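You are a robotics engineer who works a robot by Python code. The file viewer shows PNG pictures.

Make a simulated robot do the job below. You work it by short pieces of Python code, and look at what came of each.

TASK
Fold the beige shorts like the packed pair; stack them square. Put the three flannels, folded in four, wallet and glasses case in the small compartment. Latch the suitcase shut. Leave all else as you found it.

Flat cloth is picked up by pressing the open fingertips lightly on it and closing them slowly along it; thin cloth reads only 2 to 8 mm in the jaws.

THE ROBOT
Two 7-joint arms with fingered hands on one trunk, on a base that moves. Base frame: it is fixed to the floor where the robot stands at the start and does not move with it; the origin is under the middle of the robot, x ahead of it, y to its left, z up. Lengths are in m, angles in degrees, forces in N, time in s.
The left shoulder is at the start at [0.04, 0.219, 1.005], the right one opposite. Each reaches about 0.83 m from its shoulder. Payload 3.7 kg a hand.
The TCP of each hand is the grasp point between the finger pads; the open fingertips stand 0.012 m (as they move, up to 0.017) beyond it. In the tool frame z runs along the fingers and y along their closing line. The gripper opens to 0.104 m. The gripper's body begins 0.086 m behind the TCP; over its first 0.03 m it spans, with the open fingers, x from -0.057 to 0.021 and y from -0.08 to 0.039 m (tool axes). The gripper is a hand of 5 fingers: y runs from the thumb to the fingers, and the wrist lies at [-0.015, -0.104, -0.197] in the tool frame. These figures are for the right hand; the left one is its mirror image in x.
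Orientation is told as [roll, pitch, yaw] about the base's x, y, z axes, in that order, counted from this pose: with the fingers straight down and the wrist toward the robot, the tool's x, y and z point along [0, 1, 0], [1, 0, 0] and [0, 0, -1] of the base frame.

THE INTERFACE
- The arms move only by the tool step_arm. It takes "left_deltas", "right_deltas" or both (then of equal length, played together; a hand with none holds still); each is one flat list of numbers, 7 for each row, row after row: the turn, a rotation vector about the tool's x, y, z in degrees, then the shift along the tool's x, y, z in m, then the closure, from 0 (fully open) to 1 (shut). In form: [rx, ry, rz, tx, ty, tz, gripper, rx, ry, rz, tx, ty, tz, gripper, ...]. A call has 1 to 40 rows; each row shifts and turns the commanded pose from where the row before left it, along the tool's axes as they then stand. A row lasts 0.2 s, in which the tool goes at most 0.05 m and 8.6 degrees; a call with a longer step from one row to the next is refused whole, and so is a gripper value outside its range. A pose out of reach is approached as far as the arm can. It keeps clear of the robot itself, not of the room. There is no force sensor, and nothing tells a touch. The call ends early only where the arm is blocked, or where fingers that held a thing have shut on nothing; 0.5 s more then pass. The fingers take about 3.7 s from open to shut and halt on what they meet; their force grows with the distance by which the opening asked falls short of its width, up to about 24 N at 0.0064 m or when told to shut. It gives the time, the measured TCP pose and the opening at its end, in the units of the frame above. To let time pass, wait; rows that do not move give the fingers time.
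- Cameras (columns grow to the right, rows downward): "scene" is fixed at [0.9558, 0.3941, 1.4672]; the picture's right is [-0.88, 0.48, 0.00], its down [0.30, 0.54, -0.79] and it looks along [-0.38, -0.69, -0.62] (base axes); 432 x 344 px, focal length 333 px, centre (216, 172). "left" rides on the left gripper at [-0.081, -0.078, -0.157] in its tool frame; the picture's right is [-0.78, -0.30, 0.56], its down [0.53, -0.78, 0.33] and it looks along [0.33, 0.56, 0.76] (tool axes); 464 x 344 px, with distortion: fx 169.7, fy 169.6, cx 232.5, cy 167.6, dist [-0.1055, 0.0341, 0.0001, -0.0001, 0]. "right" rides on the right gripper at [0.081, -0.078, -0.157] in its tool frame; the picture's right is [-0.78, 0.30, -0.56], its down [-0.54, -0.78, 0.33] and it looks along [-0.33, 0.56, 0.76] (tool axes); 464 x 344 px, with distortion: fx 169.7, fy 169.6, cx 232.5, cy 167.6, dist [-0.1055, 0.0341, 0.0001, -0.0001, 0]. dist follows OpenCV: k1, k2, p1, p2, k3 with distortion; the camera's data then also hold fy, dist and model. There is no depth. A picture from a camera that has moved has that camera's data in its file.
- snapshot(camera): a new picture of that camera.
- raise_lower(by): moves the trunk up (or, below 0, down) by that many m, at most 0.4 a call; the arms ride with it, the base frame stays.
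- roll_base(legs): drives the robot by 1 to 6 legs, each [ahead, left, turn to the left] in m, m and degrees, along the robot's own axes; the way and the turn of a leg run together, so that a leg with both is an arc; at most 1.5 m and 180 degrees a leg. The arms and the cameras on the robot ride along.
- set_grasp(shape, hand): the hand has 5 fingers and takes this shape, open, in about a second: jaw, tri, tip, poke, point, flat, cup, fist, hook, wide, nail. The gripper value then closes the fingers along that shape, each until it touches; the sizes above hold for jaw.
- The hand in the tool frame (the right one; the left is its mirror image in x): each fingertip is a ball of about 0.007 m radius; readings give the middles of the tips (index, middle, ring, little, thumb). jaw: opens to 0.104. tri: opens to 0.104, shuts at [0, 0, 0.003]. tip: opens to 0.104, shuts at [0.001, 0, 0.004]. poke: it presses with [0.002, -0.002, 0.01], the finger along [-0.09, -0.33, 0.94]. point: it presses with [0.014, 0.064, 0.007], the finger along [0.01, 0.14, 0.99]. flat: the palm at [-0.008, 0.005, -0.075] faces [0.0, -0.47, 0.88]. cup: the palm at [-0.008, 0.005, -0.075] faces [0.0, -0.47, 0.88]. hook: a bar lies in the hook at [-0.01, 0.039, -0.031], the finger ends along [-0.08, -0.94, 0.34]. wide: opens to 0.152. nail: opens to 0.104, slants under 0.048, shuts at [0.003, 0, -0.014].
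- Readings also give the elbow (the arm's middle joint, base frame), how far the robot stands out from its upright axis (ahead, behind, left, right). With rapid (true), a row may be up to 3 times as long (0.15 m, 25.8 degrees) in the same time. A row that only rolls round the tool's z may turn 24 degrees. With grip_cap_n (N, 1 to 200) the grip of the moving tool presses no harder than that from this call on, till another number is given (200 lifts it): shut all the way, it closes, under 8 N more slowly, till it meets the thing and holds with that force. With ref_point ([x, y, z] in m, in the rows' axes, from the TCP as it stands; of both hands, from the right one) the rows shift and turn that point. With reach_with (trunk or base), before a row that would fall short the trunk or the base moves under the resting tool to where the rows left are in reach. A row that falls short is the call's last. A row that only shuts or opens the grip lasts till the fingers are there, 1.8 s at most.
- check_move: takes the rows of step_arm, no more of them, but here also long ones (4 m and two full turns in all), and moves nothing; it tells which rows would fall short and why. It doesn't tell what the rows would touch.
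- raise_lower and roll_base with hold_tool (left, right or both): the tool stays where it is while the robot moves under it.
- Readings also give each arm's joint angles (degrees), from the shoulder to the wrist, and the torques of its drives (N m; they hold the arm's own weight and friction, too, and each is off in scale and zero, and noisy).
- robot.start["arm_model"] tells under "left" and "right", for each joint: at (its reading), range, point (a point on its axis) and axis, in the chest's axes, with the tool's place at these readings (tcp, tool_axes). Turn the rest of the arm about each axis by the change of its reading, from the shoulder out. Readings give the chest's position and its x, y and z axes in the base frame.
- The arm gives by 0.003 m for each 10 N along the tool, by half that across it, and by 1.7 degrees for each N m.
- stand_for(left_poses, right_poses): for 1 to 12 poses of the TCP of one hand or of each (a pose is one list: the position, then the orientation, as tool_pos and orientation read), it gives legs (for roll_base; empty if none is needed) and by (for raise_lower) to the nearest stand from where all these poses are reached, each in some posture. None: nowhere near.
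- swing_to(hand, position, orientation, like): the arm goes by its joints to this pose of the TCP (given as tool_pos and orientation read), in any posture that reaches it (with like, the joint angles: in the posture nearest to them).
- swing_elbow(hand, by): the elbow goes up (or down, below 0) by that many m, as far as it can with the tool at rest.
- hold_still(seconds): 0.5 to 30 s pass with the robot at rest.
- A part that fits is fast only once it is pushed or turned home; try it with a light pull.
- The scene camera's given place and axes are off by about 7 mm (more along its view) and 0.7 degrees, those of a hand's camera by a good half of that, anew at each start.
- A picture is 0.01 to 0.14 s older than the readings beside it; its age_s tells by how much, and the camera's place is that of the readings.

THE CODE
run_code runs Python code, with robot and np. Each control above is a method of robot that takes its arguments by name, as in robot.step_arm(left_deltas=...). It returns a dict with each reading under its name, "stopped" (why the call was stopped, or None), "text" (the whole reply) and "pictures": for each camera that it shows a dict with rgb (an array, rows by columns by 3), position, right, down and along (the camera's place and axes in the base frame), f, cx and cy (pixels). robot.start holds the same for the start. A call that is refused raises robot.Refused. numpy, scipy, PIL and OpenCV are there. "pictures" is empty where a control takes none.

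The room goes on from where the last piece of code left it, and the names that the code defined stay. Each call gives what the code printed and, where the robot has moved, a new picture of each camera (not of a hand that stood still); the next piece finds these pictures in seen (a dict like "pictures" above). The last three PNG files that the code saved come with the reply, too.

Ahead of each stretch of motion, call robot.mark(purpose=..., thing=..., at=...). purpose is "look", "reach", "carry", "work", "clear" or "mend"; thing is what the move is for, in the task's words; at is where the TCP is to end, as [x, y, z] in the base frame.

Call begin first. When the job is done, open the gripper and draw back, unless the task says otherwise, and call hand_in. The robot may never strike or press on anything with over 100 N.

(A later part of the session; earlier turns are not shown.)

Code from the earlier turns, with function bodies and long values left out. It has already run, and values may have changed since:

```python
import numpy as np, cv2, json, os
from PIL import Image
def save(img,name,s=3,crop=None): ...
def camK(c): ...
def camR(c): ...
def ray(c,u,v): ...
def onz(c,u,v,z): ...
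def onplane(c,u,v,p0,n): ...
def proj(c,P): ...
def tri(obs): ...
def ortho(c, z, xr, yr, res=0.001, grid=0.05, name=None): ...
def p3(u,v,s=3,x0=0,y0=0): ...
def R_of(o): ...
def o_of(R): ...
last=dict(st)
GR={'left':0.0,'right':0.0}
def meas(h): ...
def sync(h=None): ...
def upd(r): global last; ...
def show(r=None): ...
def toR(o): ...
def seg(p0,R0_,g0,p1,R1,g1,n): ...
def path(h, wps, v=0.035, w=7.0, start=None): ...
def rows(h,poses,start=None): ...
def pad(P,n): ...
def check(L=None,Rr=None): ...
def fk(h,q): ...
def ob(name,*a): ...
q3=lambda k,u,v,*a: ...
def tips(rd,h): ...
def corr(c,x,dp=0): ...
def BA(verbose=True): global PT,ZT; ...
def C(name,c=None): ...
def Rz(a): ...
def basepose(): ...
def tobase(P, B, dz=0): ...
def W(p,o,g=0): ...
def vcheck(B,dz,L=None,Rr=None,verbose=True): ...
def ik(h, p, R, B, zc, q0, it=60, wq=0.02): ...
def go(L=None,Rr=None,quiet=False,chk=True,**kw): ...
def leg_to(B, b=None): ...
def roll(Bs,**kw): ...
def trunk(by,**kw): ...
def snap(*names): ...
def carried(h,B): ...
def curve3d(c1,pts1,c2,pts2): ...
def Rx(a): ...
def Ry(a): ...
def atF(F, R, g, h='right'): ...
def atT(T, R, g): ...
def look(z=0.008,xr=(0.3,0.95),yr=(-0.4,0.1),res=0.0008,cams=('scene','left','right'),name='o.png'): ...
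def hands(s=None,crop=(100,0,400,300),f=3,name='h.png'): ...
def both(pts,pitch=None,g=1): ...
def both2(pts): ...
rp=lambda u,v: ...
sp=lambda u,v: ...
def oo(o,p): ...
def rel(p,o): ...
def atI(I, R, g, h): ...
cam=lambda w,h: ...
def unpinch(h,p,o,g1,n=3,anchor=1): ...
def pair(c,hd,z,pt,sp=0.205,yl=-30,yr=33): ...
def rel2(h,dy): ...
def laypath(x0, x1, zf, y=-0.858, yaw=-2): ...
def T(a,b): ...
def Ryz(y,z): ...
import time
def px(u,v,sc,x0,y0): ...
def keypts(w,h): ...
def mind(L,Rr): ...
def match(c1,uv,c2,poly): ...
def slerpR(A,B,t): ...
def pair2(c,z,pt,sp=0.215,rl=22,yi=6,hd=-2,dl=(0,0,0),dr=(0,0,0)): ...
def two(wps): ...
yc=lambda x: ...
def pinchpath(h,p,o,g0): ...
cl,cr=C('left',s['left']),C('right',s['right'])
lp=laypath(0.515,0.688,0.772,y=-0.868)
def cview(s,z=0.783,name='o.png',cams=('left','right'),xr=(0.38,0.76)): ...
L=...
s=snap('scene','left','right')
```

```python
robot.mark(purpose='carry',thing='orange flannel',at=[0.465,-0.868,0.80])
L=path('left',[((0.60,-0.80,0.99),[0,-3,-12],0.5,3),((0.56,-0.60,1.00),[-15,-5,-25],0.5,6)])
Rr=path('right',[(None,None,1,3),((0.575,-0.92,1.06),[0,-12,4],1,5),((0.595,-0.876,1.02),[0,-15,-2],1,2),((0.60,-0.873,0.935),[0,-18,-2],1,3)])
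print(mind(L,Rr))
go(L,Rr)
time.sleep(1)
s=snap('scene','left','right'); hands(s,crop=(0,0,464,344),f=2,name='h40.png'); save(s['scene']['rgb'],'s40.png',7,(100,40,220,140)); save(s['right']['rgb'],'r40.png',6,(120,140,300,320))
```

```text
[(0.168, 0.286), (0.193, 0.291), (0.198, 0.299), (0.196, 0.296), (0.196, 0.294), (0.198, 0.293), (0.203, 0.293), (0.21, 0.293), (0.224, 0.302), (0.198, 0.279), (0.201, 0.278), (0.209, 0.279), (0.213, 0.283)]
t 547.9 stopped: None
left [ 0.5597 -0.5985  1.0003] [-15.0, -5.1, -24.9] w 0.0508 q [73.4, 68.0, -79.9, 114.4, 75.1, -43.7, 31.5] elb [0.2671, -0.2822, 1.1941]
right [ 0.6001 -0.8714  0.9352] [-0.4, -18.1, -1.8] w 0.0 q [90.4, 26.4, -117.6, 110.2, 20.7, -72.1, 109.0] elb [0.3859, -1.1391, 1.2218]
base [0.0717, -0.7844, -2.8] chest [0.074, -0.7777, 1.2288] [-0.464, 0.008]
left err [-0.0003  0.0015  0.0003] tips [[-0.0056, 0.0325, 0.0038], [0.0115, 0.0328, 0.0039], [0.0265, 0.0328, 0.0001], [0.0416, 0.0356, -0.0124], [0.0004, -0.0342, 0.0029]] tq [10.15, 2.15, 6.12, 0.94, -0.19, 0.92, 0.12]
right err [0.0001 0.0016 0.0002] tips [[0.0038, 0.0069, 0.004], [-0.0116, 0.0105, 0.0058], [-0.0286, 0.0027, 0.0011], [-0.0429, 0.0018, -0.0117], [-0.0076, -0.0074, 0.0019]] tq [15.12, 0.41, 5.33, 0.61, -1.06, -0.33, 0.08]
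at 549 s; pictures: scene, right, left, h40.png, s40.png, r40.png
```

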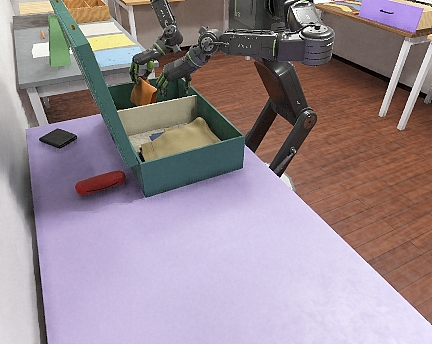

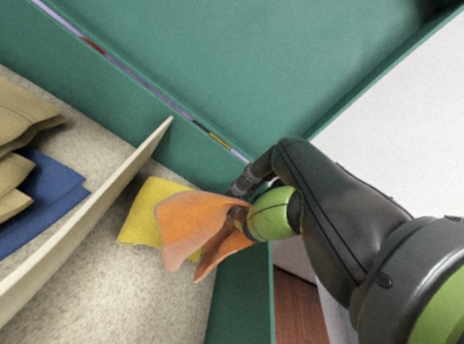

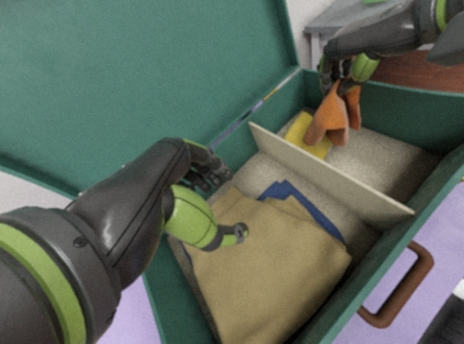

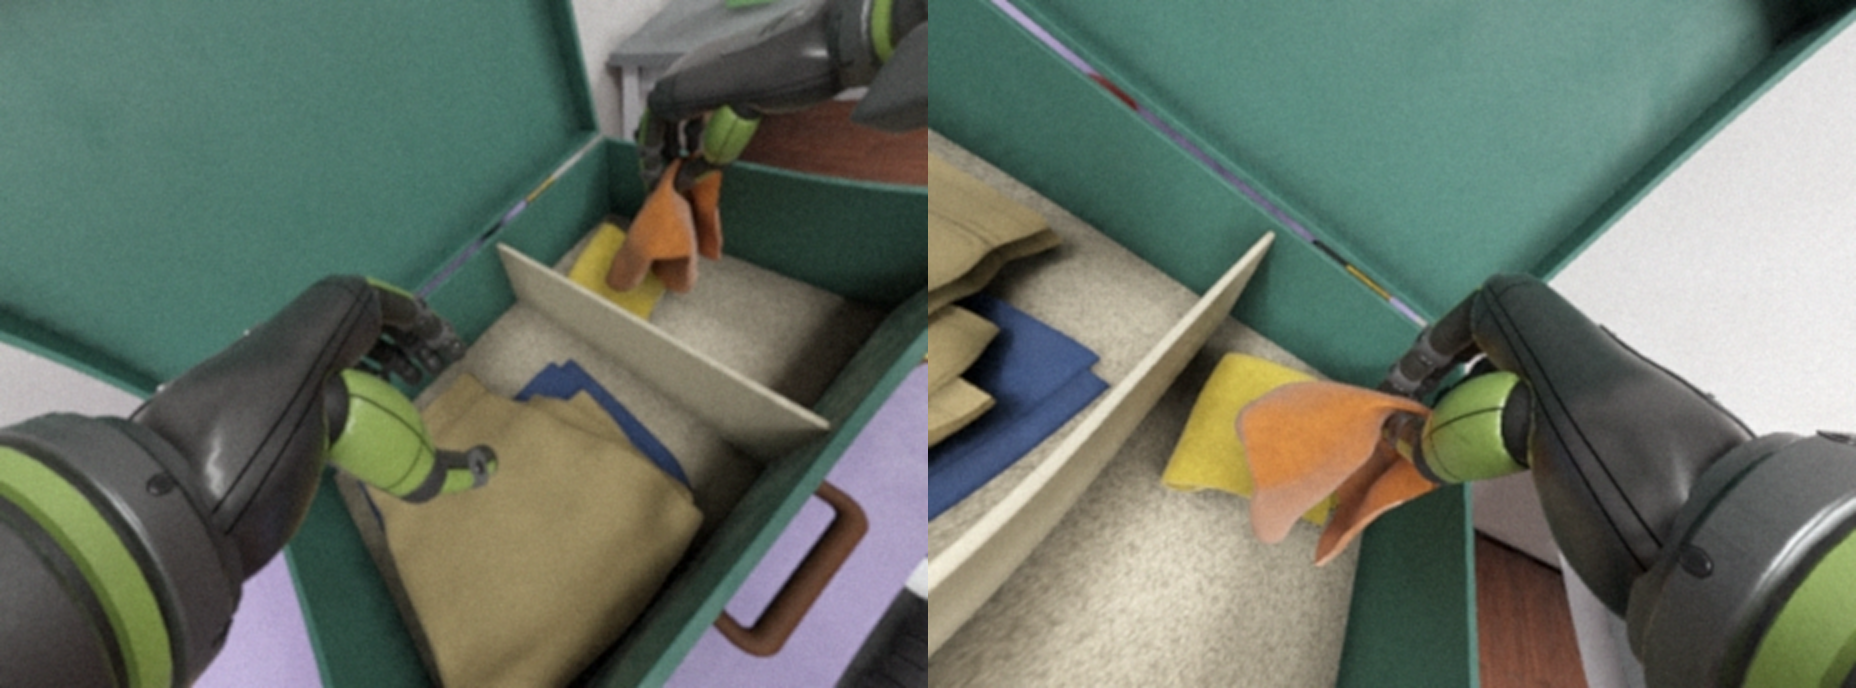

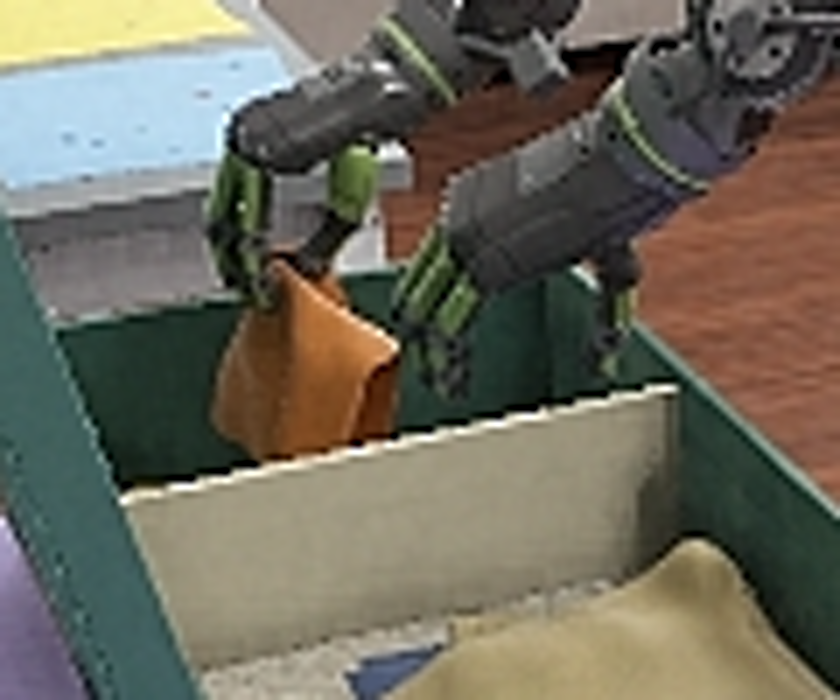

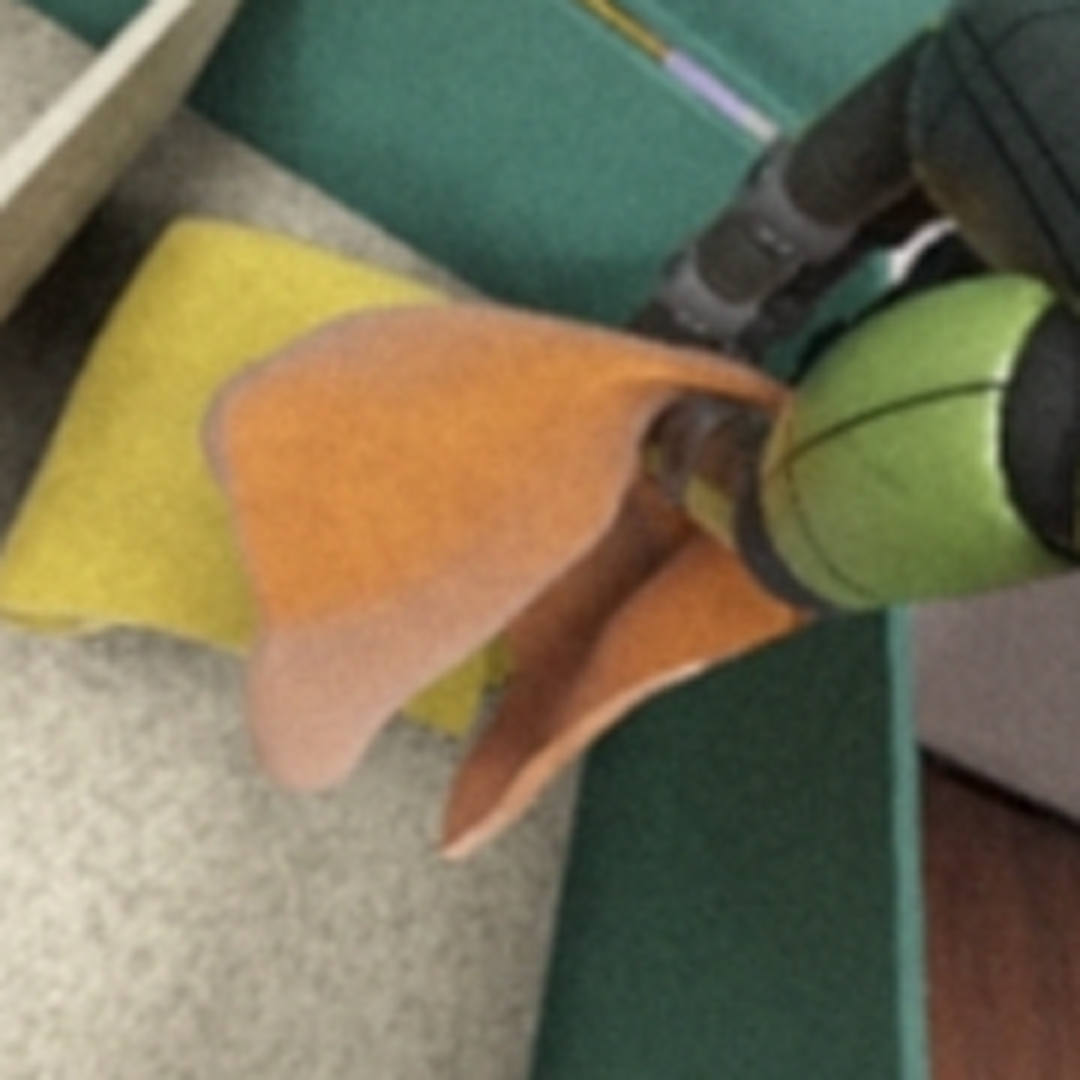

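```python
cl,cr,cs=C('left',s['left']),C('right',s['right']),C('scene',s['scene'])
save(s['left']['rgb'],'l41.png',10,(280,60,390,170))
print(tri([(cr,*px(450,855,6,120,140)),(cl,718/2,260/2)]))
print(tri([(cr,*px(305,790,6,120,140)),(cl,682/2,291/2)]))
print(tri([(cr,*px(210,430,6,120,140)),(cl,690/2,250/2),]), tri([(cr,*px(210,430,6,120,140)),(cs,*px(397,348,7,100,40))]))
print(last['right_fingertips'])
```

```text
(array([ 0.5436, -0.8998,  0.8304]), [0.0004, 0.0004])
(array([ 0.5645, -0.8831,  0.7763]), [0.0039, 0.0039])
(array([ 0.5414, -0.7999,  0.9439]), [0.0056, 0.0056]) (array([ 0.5558, -0.8021,  0.9209]), [0.0043, 0.0043])
[[0.0038, 0.0069, 0.004], [-0.0116, 0.0105, 0.0058], [-0.0286, 0.0027, 0.0011], [-0.0429, 0.0018, -0.0117], [-0.0076, -0.0074, 0.0019]]
at 549 s; pictures: l41.png
```

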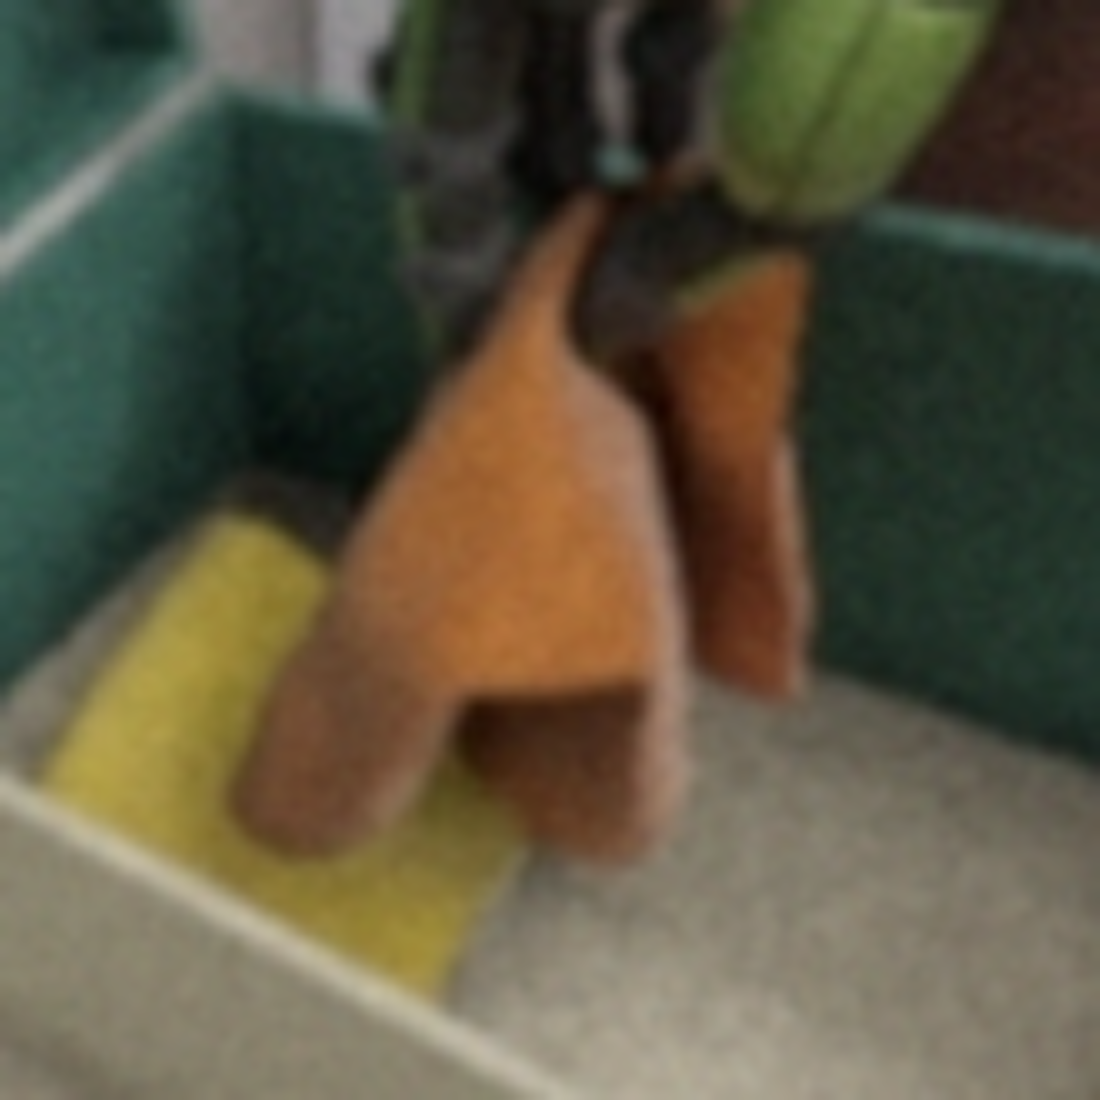

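```python
fy=lambda x:-0.879-0.035*(x-0.55)
W_=[((0.53,0.95),-12,2),((0.475,0.935),-6,2),((0.468,0.905),-2,1),((0.488,0.884),2,1),((0.52,0.862),4,2),((0.552,0.838),5,2),((0.576,0.818),5,1),((0.588,0.808),4,1)]
Rr=path('right',[((x,fy(x),z),[0,pt,-2],1,n) for (x,z),pt,n in W_])
robot.mark(purpose='carry',thing='orange flannel',at=list(Rr[-1][0]))
go(None,Rr)
s=snap('scene','left','right'); hands(s,crop=(0,0,464,344),f=2,name='h42.png'); cview(s,name='o42.png')
```

```text
t 551.5 stopped: None
left [ 0.5594 -0.5981  1.0004] [-15.0, -5.1, -24.9] w 0.0508 q [73.7, 68.0, -79.7, 114.6, 75.4, -44.0, 31.5] elb [0.267, -0.2821, 1.1919]
right [ 0.5871 -0.8787  0.8085] [0.0, 4.2, -1.9] w 0.0 q [81.0, 22.2, -118.5, 89.7, 40.8, -54.1, 94.1] elb [0.39, -1.1169, 1.17]
base [0.0717, -0.7844, -2.8] chest [0.0737, -0.7776, 1.226] [-0.464, 0.008]
right err [-0.0009  0.0016  0.0005] tips [[0.0038, 0.0069, 0.004], [-0.0116, 0.0105, 0.0058], [-0.0272, 0.0019, 0.0006], [-0.0429, 0.0018, -0.0117], [-0.0072, -0.0075, 0.0022]] tq [16.16, 0.55, 4.92, 0.21, -0.79, -0.04, 0.04]
at 551 s; pictures: scene, right, h42.png, o42.png
```

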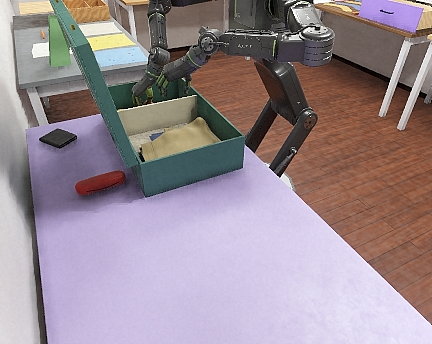

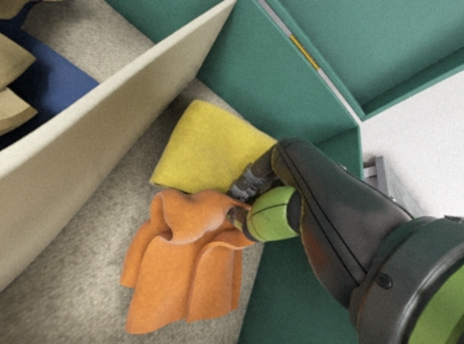

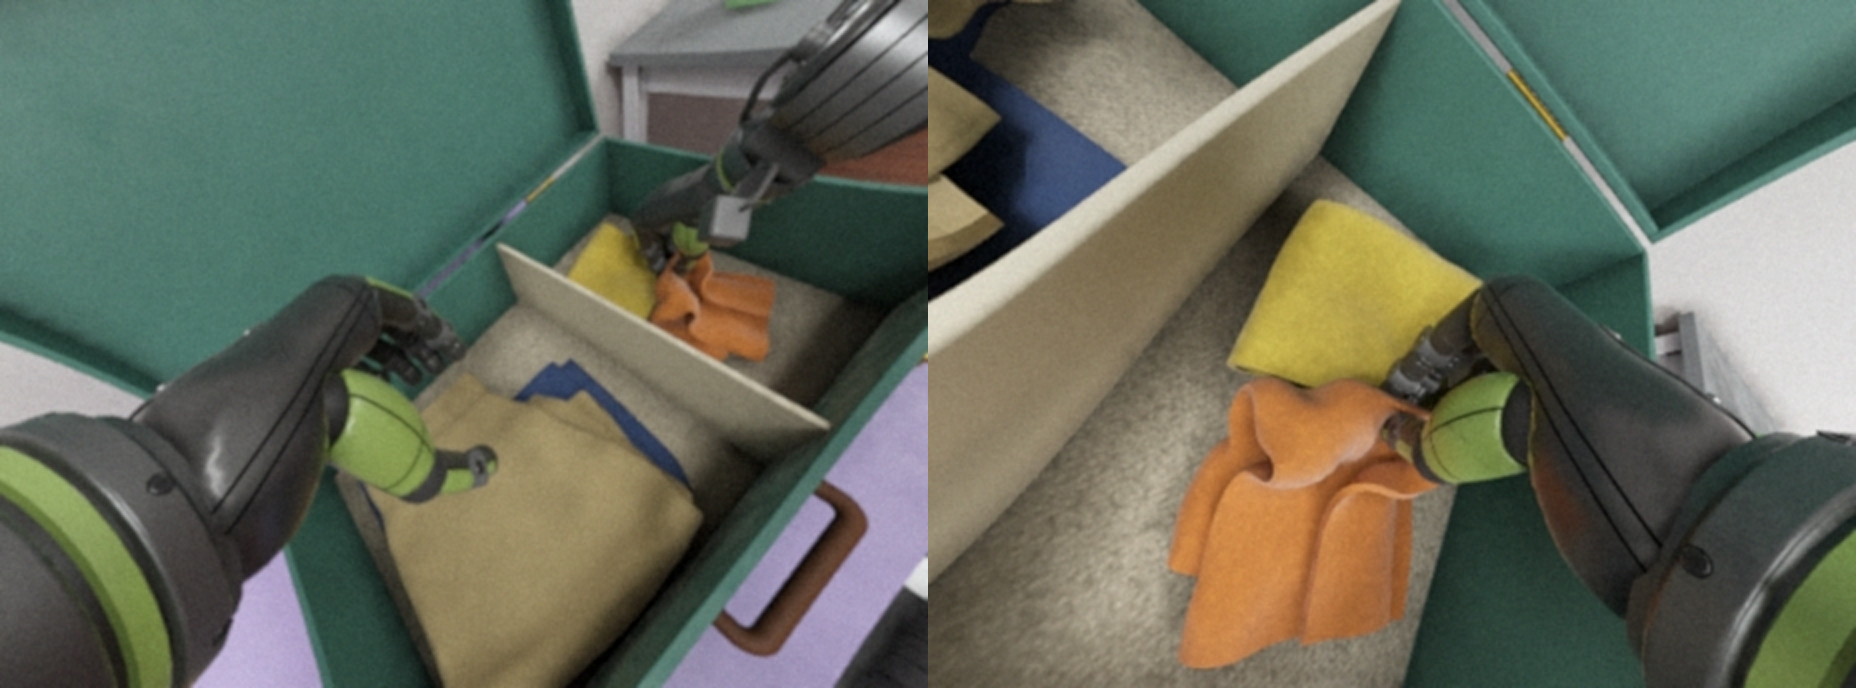

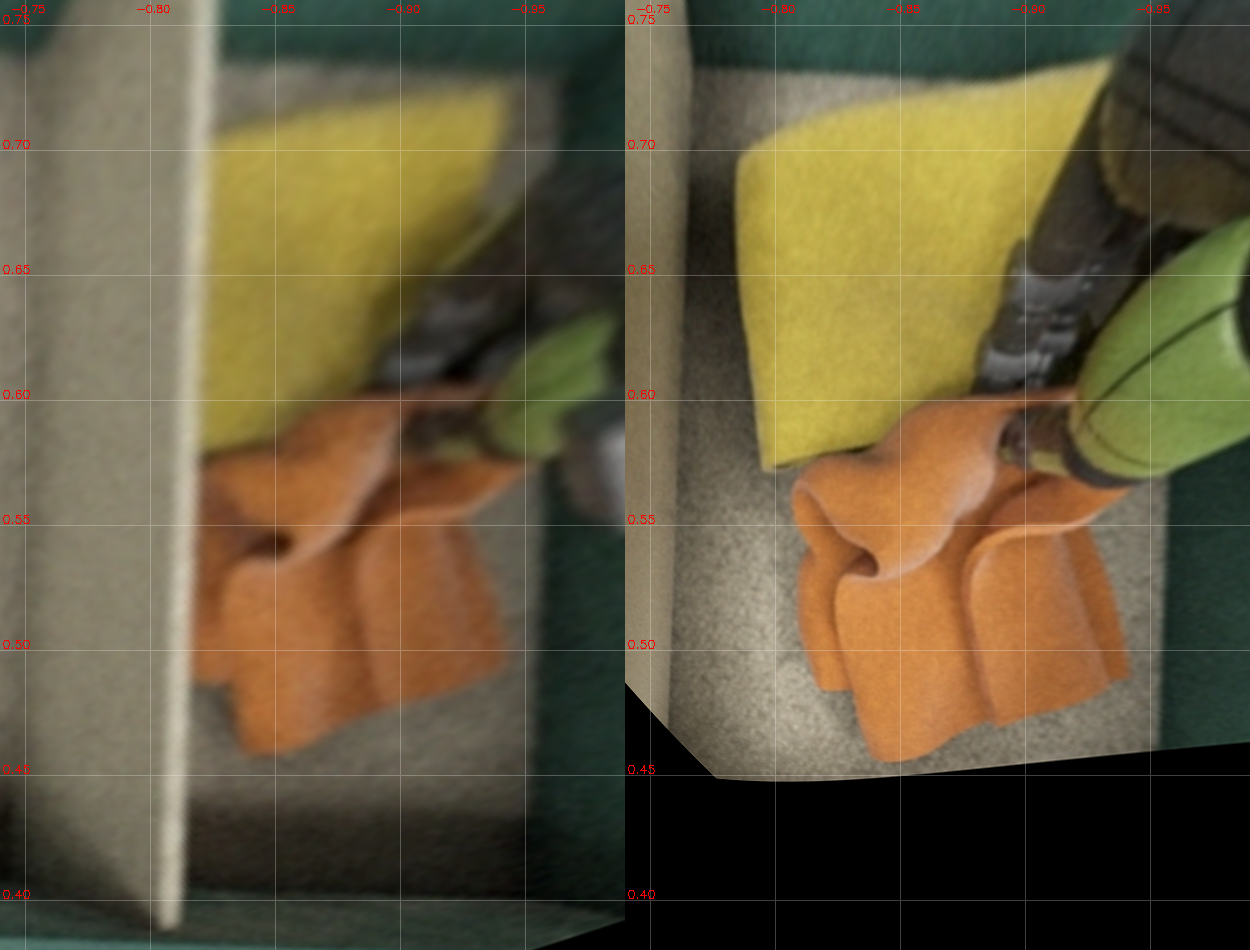

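```python
def avg(cam,n=6):
    ims=[snap(cam)[cam] for _ in range(n)]; d=dict(ims[-1]); d['rgb']=np.mean([i['rgb'].astype(np.float32) for i in ims],0).astype(np.uint8); return d
sr=avg('right'); sl=avg('left')
save(sr['rgb'],'r43.png',7,(110,170,270,344)); save(sl['rgb'],'l43.png',12,(310,110,400,190))
```

```text
at 551 s; pictures: r43.png, l43.png
```

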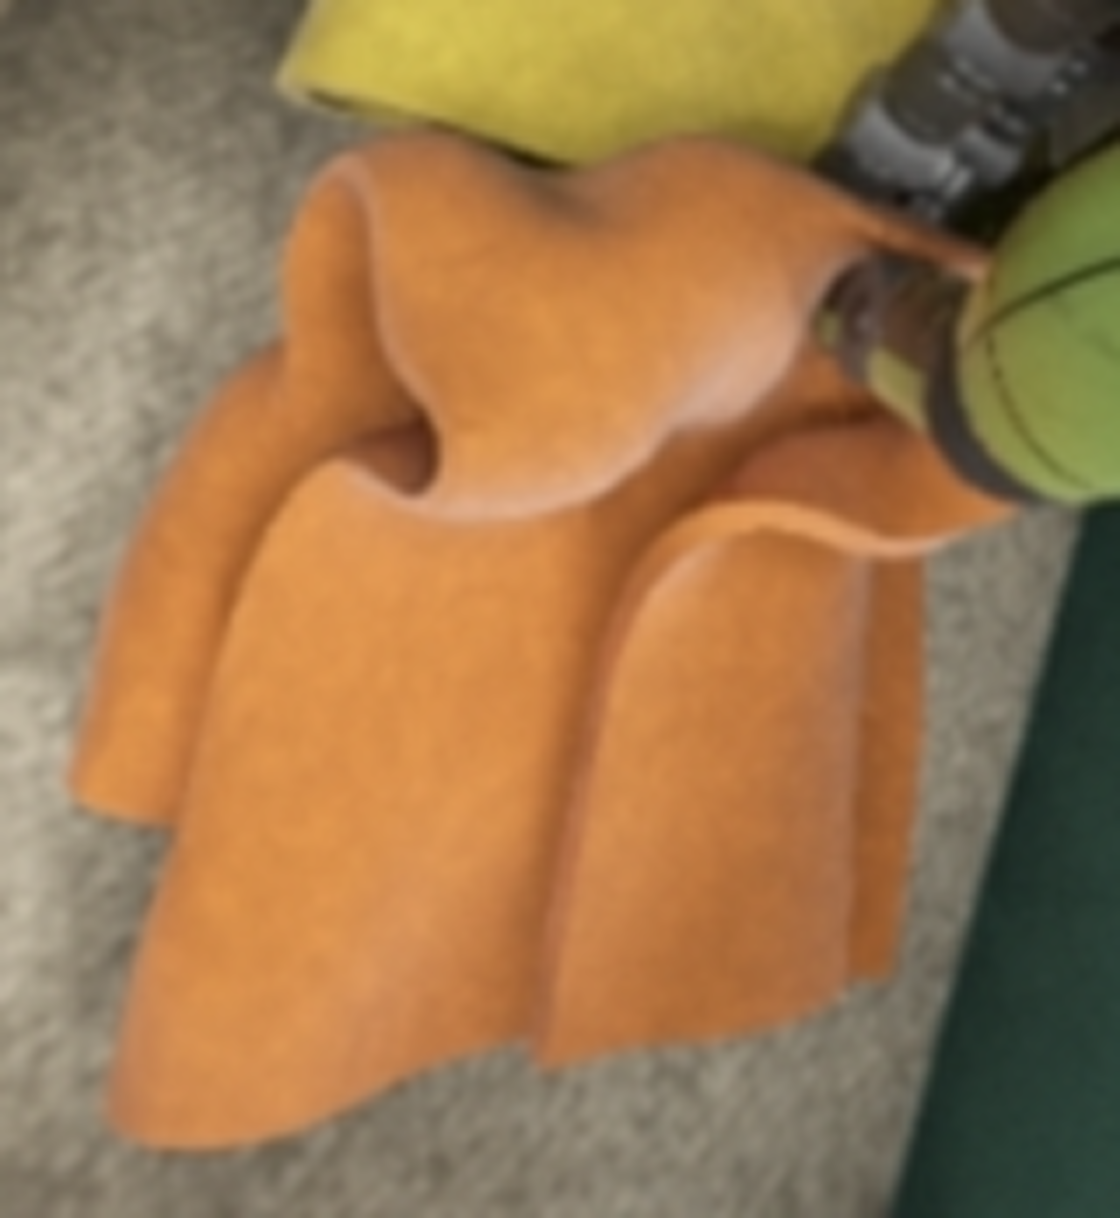

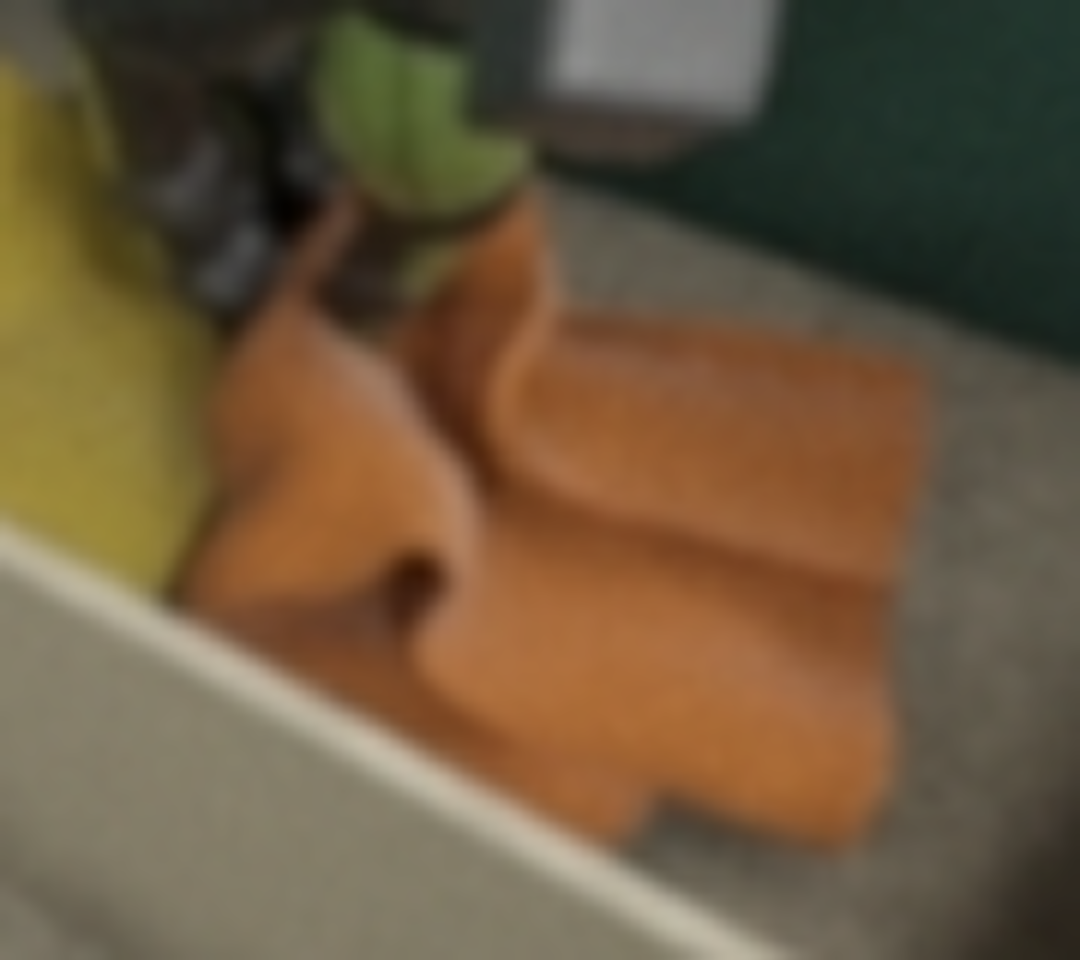

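```python
robot.mark(purpose='clear',thing='orange flannel',at=[0.56,-0.875,0.92])
Rr=path('right',[((0.596,-0.882,0.813),[0,0,-2],0.82,2),((0.606,-0.884,0.818),[0,-2,-2],0.6,2),((0.606,-0.886,0.86),[0,-2,-2],0.55,3),((0.565,-0.875,0.92),[0,0,-2],0.5,3)])
go(None,Rr)
s=snap('scene','left','right'); s['right']=avg('right',4); save(s['right']['rgb'],'r44.png',6,(110,150,290,330)); cview(s,name='o44.png')
```

```text
t 553.8 stopped: None
left [ 0.5596 -0.5986  1.0002] [-15.0, -5.1, -24.8] w 0.0508 q [74.2, 68.0, -80.5, 114.5, 75.4, -43.8, 31.6] elb [0.268, -0.282, 1.193]
right [ 0.5638 -0.8735  0.9207] [-0.1, 0.0, -2.0] w 0.0512 q [93.6, 27.5, -115.2, 108.5, 44.8, -65.9, 97.3] elb [0.3832, -1.144, 1.237]
base [0.0717, -0.7844, -2.8] chest [0.0735, -0.7777, 1.2263] [-0.464, 0.008]
right err [-0.0012  0.0015  0.0007] tips [[0.0063, 0.0334, 0.0037], [-0.0116, 0.0331, 0.0041], [-0.0276, 0.0339, -0.0002], [-0.0421, 0.0359, -0.0131], [-0.0001, -0.0336, 0.0031]] tq [15.51, -0.54, 5.54, -0.3, -0.66, 0.06, -0.04]
at 554 s; pictures: scene, right, r44.png, o44.png
```

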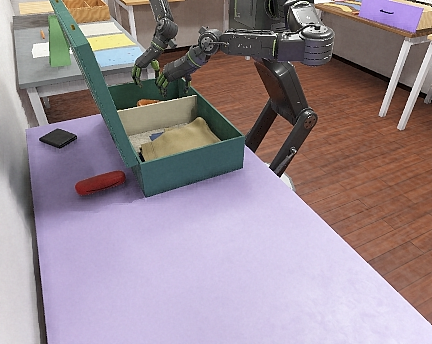

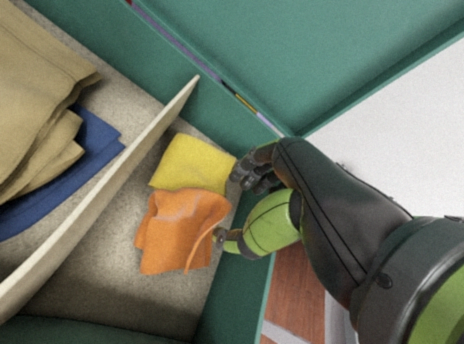

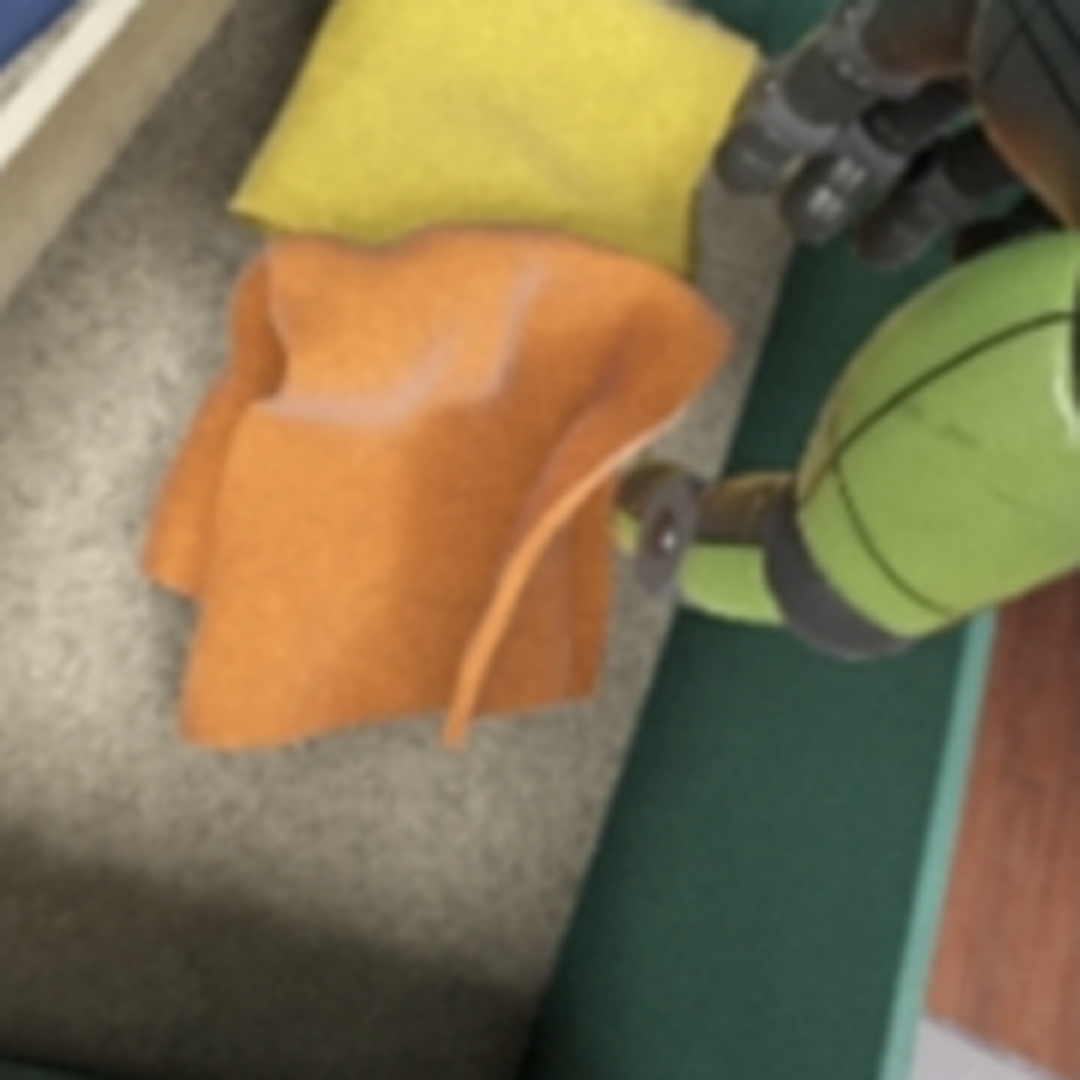

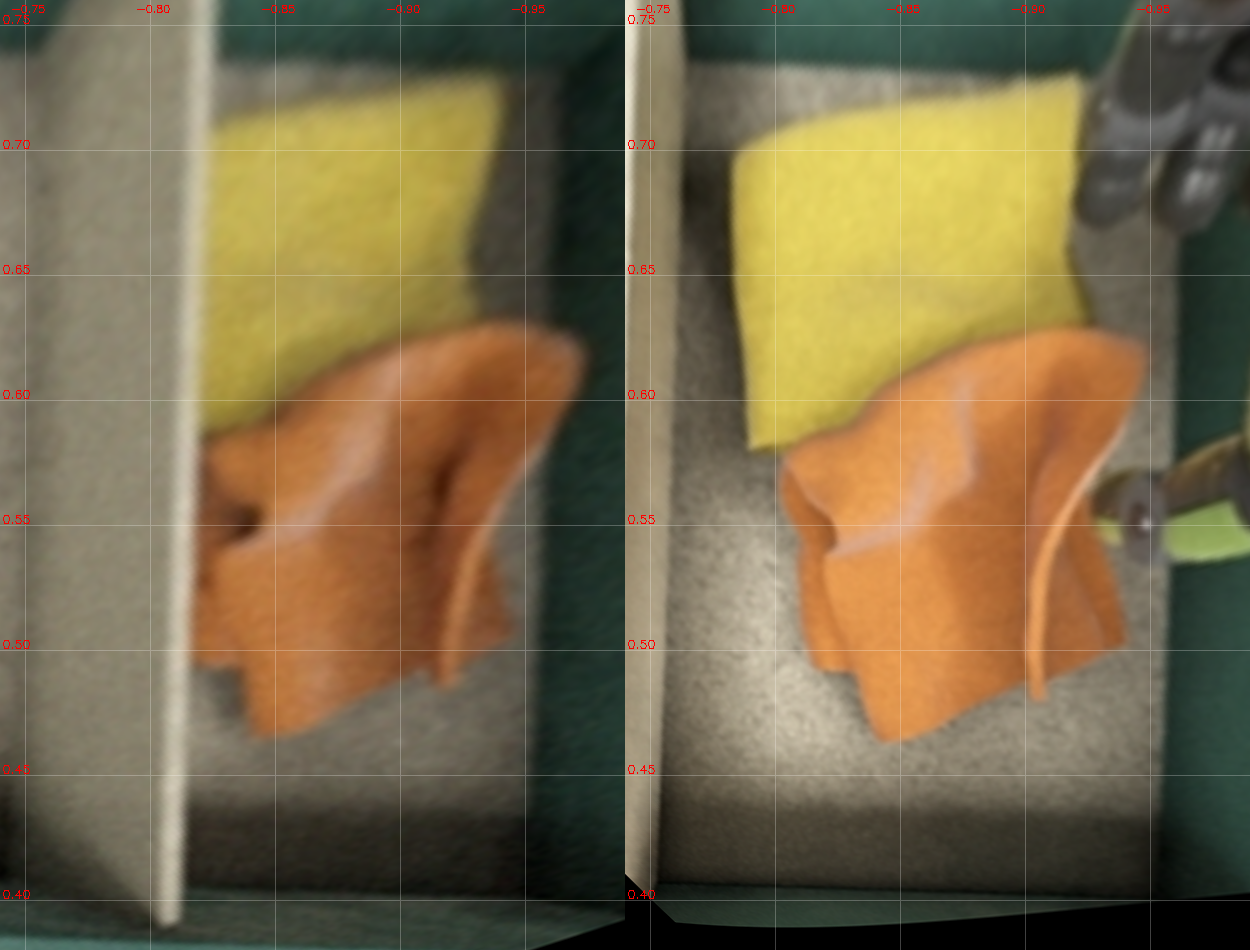

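```python
robot.mark(purpose='work',thing='orange flannel',at=[0.605,-0.897,0.807])
Rr=path('right',[((0.568,-0.868,0.865),[0,-4,-2],0.75,2),((0.575,-0.872,0.832),[-3,-6,-2],0.85,2),((0.592,-0.888,0.815),[-3,-6,-2],0.85,2),((0.605,-0.897,0.806),[-3,-6,-2],0.85,2),(None,None,0.85,1)])
go(None,Rr)
s=snap('scene','left','right'); s['right']=avg('right',4); save(s['right']['rgb'],'r45.png',6,(110,150,290,330)); cview(s,name='o45.png')
```

```text
t 556.1 stopped: None
left [ 0.5598 -0.5987  1.0001] [-15.0, -5.1, -24.8] w 0.0508 q [74.4, 68.0, -80.7, 114.5, 75.4, -43.8, 31.7] elb [0.268, -0.282, 1.193]
right [ 0.6041 -0.8949  0.807 ] [-3.1, -6.0, -1.8] w 0.0129 q [80.3, 22.2, -122.0, 91.4, 25.7, -57.9, 104.2] elb [0.389, -1.118, 1.1649]
base [0.0716, -0.7844, -2.8] chest [0.0736, -0.7776, 1.2259] [-0.464, 0.008]
right err [-0.0009  0.0021  0.001 ] tips [[0.0063, 0.0098, 0.0035], [-0.0113, 0.0134, 0.003], [-0.0276, 0.0098, 0.0006], [-0.0433, 0.0117, -0.0118], [0.0005, -0.0056, 0.0016]] tq [15.7, 0.22, 4.3, 0.11, -0.63, -0.33, 0.0]
at 556 s; pictures: scene, right, r45.png, o45.png
```

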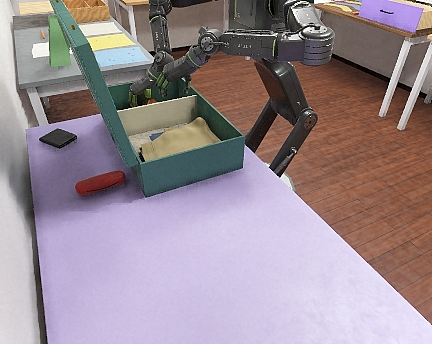

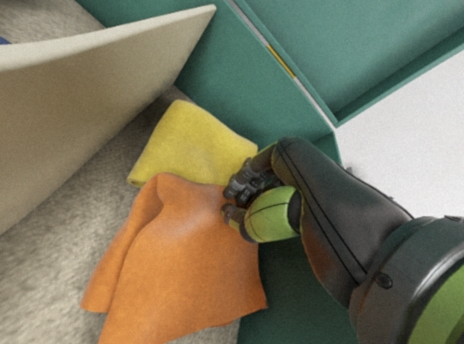

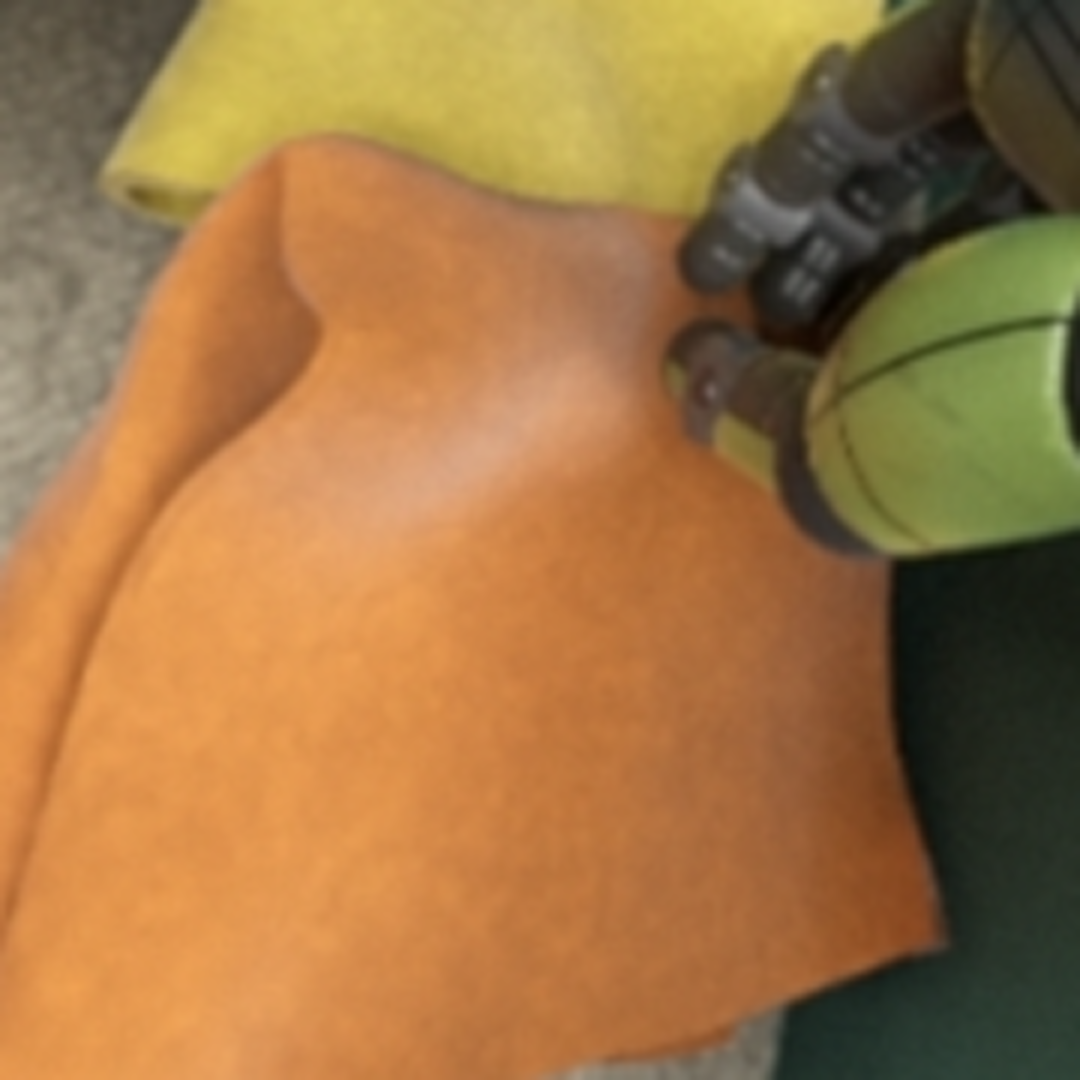

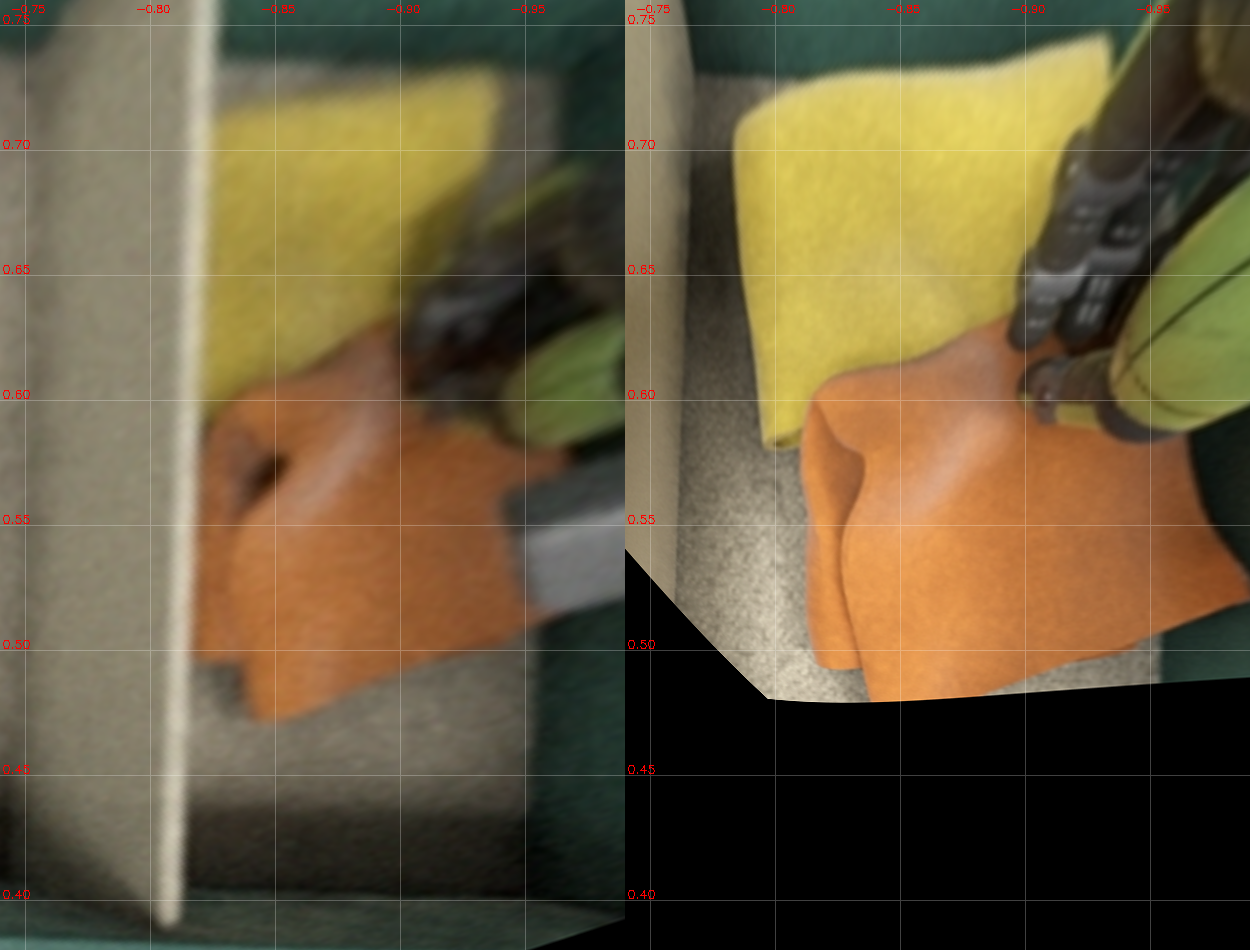

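```python
robot.mark(purpose='work',thing='orange flannel',at=[0.53,-0.868,0.794])
o=[-5,0,-2]
Rr=path('right',[((0.60,-0.895,0.835),[-3,-4,-2],0.85,2),((0.535,-0.895,0.83),o,0.85,2),((0.522,-0.897,0.805),o,0.85,2),((0.522,-0.897,0.794),o,0.85,1),((0.530,-0.868,0.794),o,0.85,4),(None,None,0.85,1),((0.532,-0.868,0.83),o,0.85,2),((0.53,-0.875,0.90),[0,0,-2],0.85,2)])
go(None,Rr)
s=snap('scene','left','right'); s['right']=avg('right',4); save(s['right']['rgb'],'r46.png',6,(110,130,290,310)); cview(s,name='o46.png')
```

```text
STOPPED stopped in row 13 (right hand): the held thing left the tool; the commanded pose is now the measured one ['stopped in row 13 (right hand): the held thing left the tool; the commanded pose is now the measured one']
t 559.3 stopped: stopped in row 13 (right hand): the held thing left the tool; the commanded pose is now the measured one
left [ 0.5601 -0.5984  0.9999] [-15.0, -5.1, -24.8] w 0.0508 q [74.4, 67.9, -80.7, 114.4, 75.5, -43.8, 31.6] elb [0.268, -0.282, 1.193]
right [ 0.5292 -0.8662  0.8021] [-5.1, 0.1, -1.8] w 0.0142 q [79.6, 20.0, -121.8, 101.7, 30.2, -68.6, 106.2] elb [0.392, -1.1061, 1.1609]
base [0.0717, -0.7844, -2.8] chest [0.0739, -0.7775, 1.2257] [-0.463, 0.008]
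Traceback (most recent call last):
  File "code181", line 4, in <module>
    go(None,Rr)
    ~~^^^^^^^^^
  File "code12", line 18, in go
    print('STOPPED',r['stopped'],odd); show(r); sync(); raise RuntimeError('stopped')
                                                        ^^^^^^^^^^^^^^^^^^^^^^^^^^^^^
RuntimeError: stopped
at 559 s; pictures: scene, right
```

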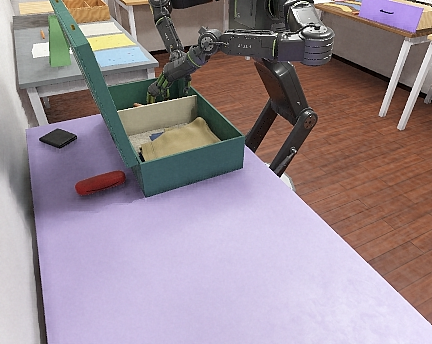

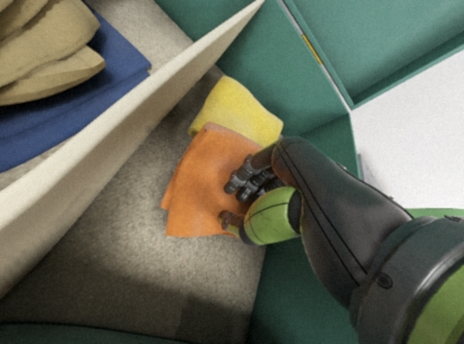

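```python
GR['right']=0.85
robot.mark(purpose='clear',thing='orange flannel',at=[0.55,-0.88,0.92])
Rr=path('right',[((0.532,-0.868,0.84),o,0.7,2),((0.55,-0.885,0.92),[0,0,-2],0.5,3)])
go(None,Rr)
s=snap('scene','left','right'); s['right']=avg('right',4); save(s['right']['rgb'],'r47.png',6,(110,130,290,310)); cview(s,name='o47.png')
```

```text
t 560.9 stopped: None
left [ 0.5601 -0.5985  0.9999] [-15.0, -5.1, -24.8] w 0.0508 q [74.3, 68.0, -80.7, 114.4, 75.3, -43.6, 31.7] elb [0.268, -0.282, 1.193]
right [ 0.5499 -0.8858  0.9205] [-0.2, 0.0, -1.9] w 0.0488 q [93.5, 30.4, -115.6, 112.4, 42.9, -67.0, 98.3] elb [0.375, -1.158, 1.2359]
base [0.0717, -0.7844, -2.8] chest [0.0739, -0.7777, 1.2269] [-0.463, 0.008]
right err [-0.0001 -0.0008  0.0005] tips [[0.0056, 0.033, 0.004], [-0.0109, 0.0334, 0.004], [-0.0274, 0.0332, 0.0002], [-0.0423, 0.035, -0.0115], [-0.0007, -0.0336, 0.0027]] tq [15.11, -0.5, 5.46, -0.02, -0.69, -0.09, -0.01]
at 561 s; pictures: scene, right, r47.png, o47.png
```

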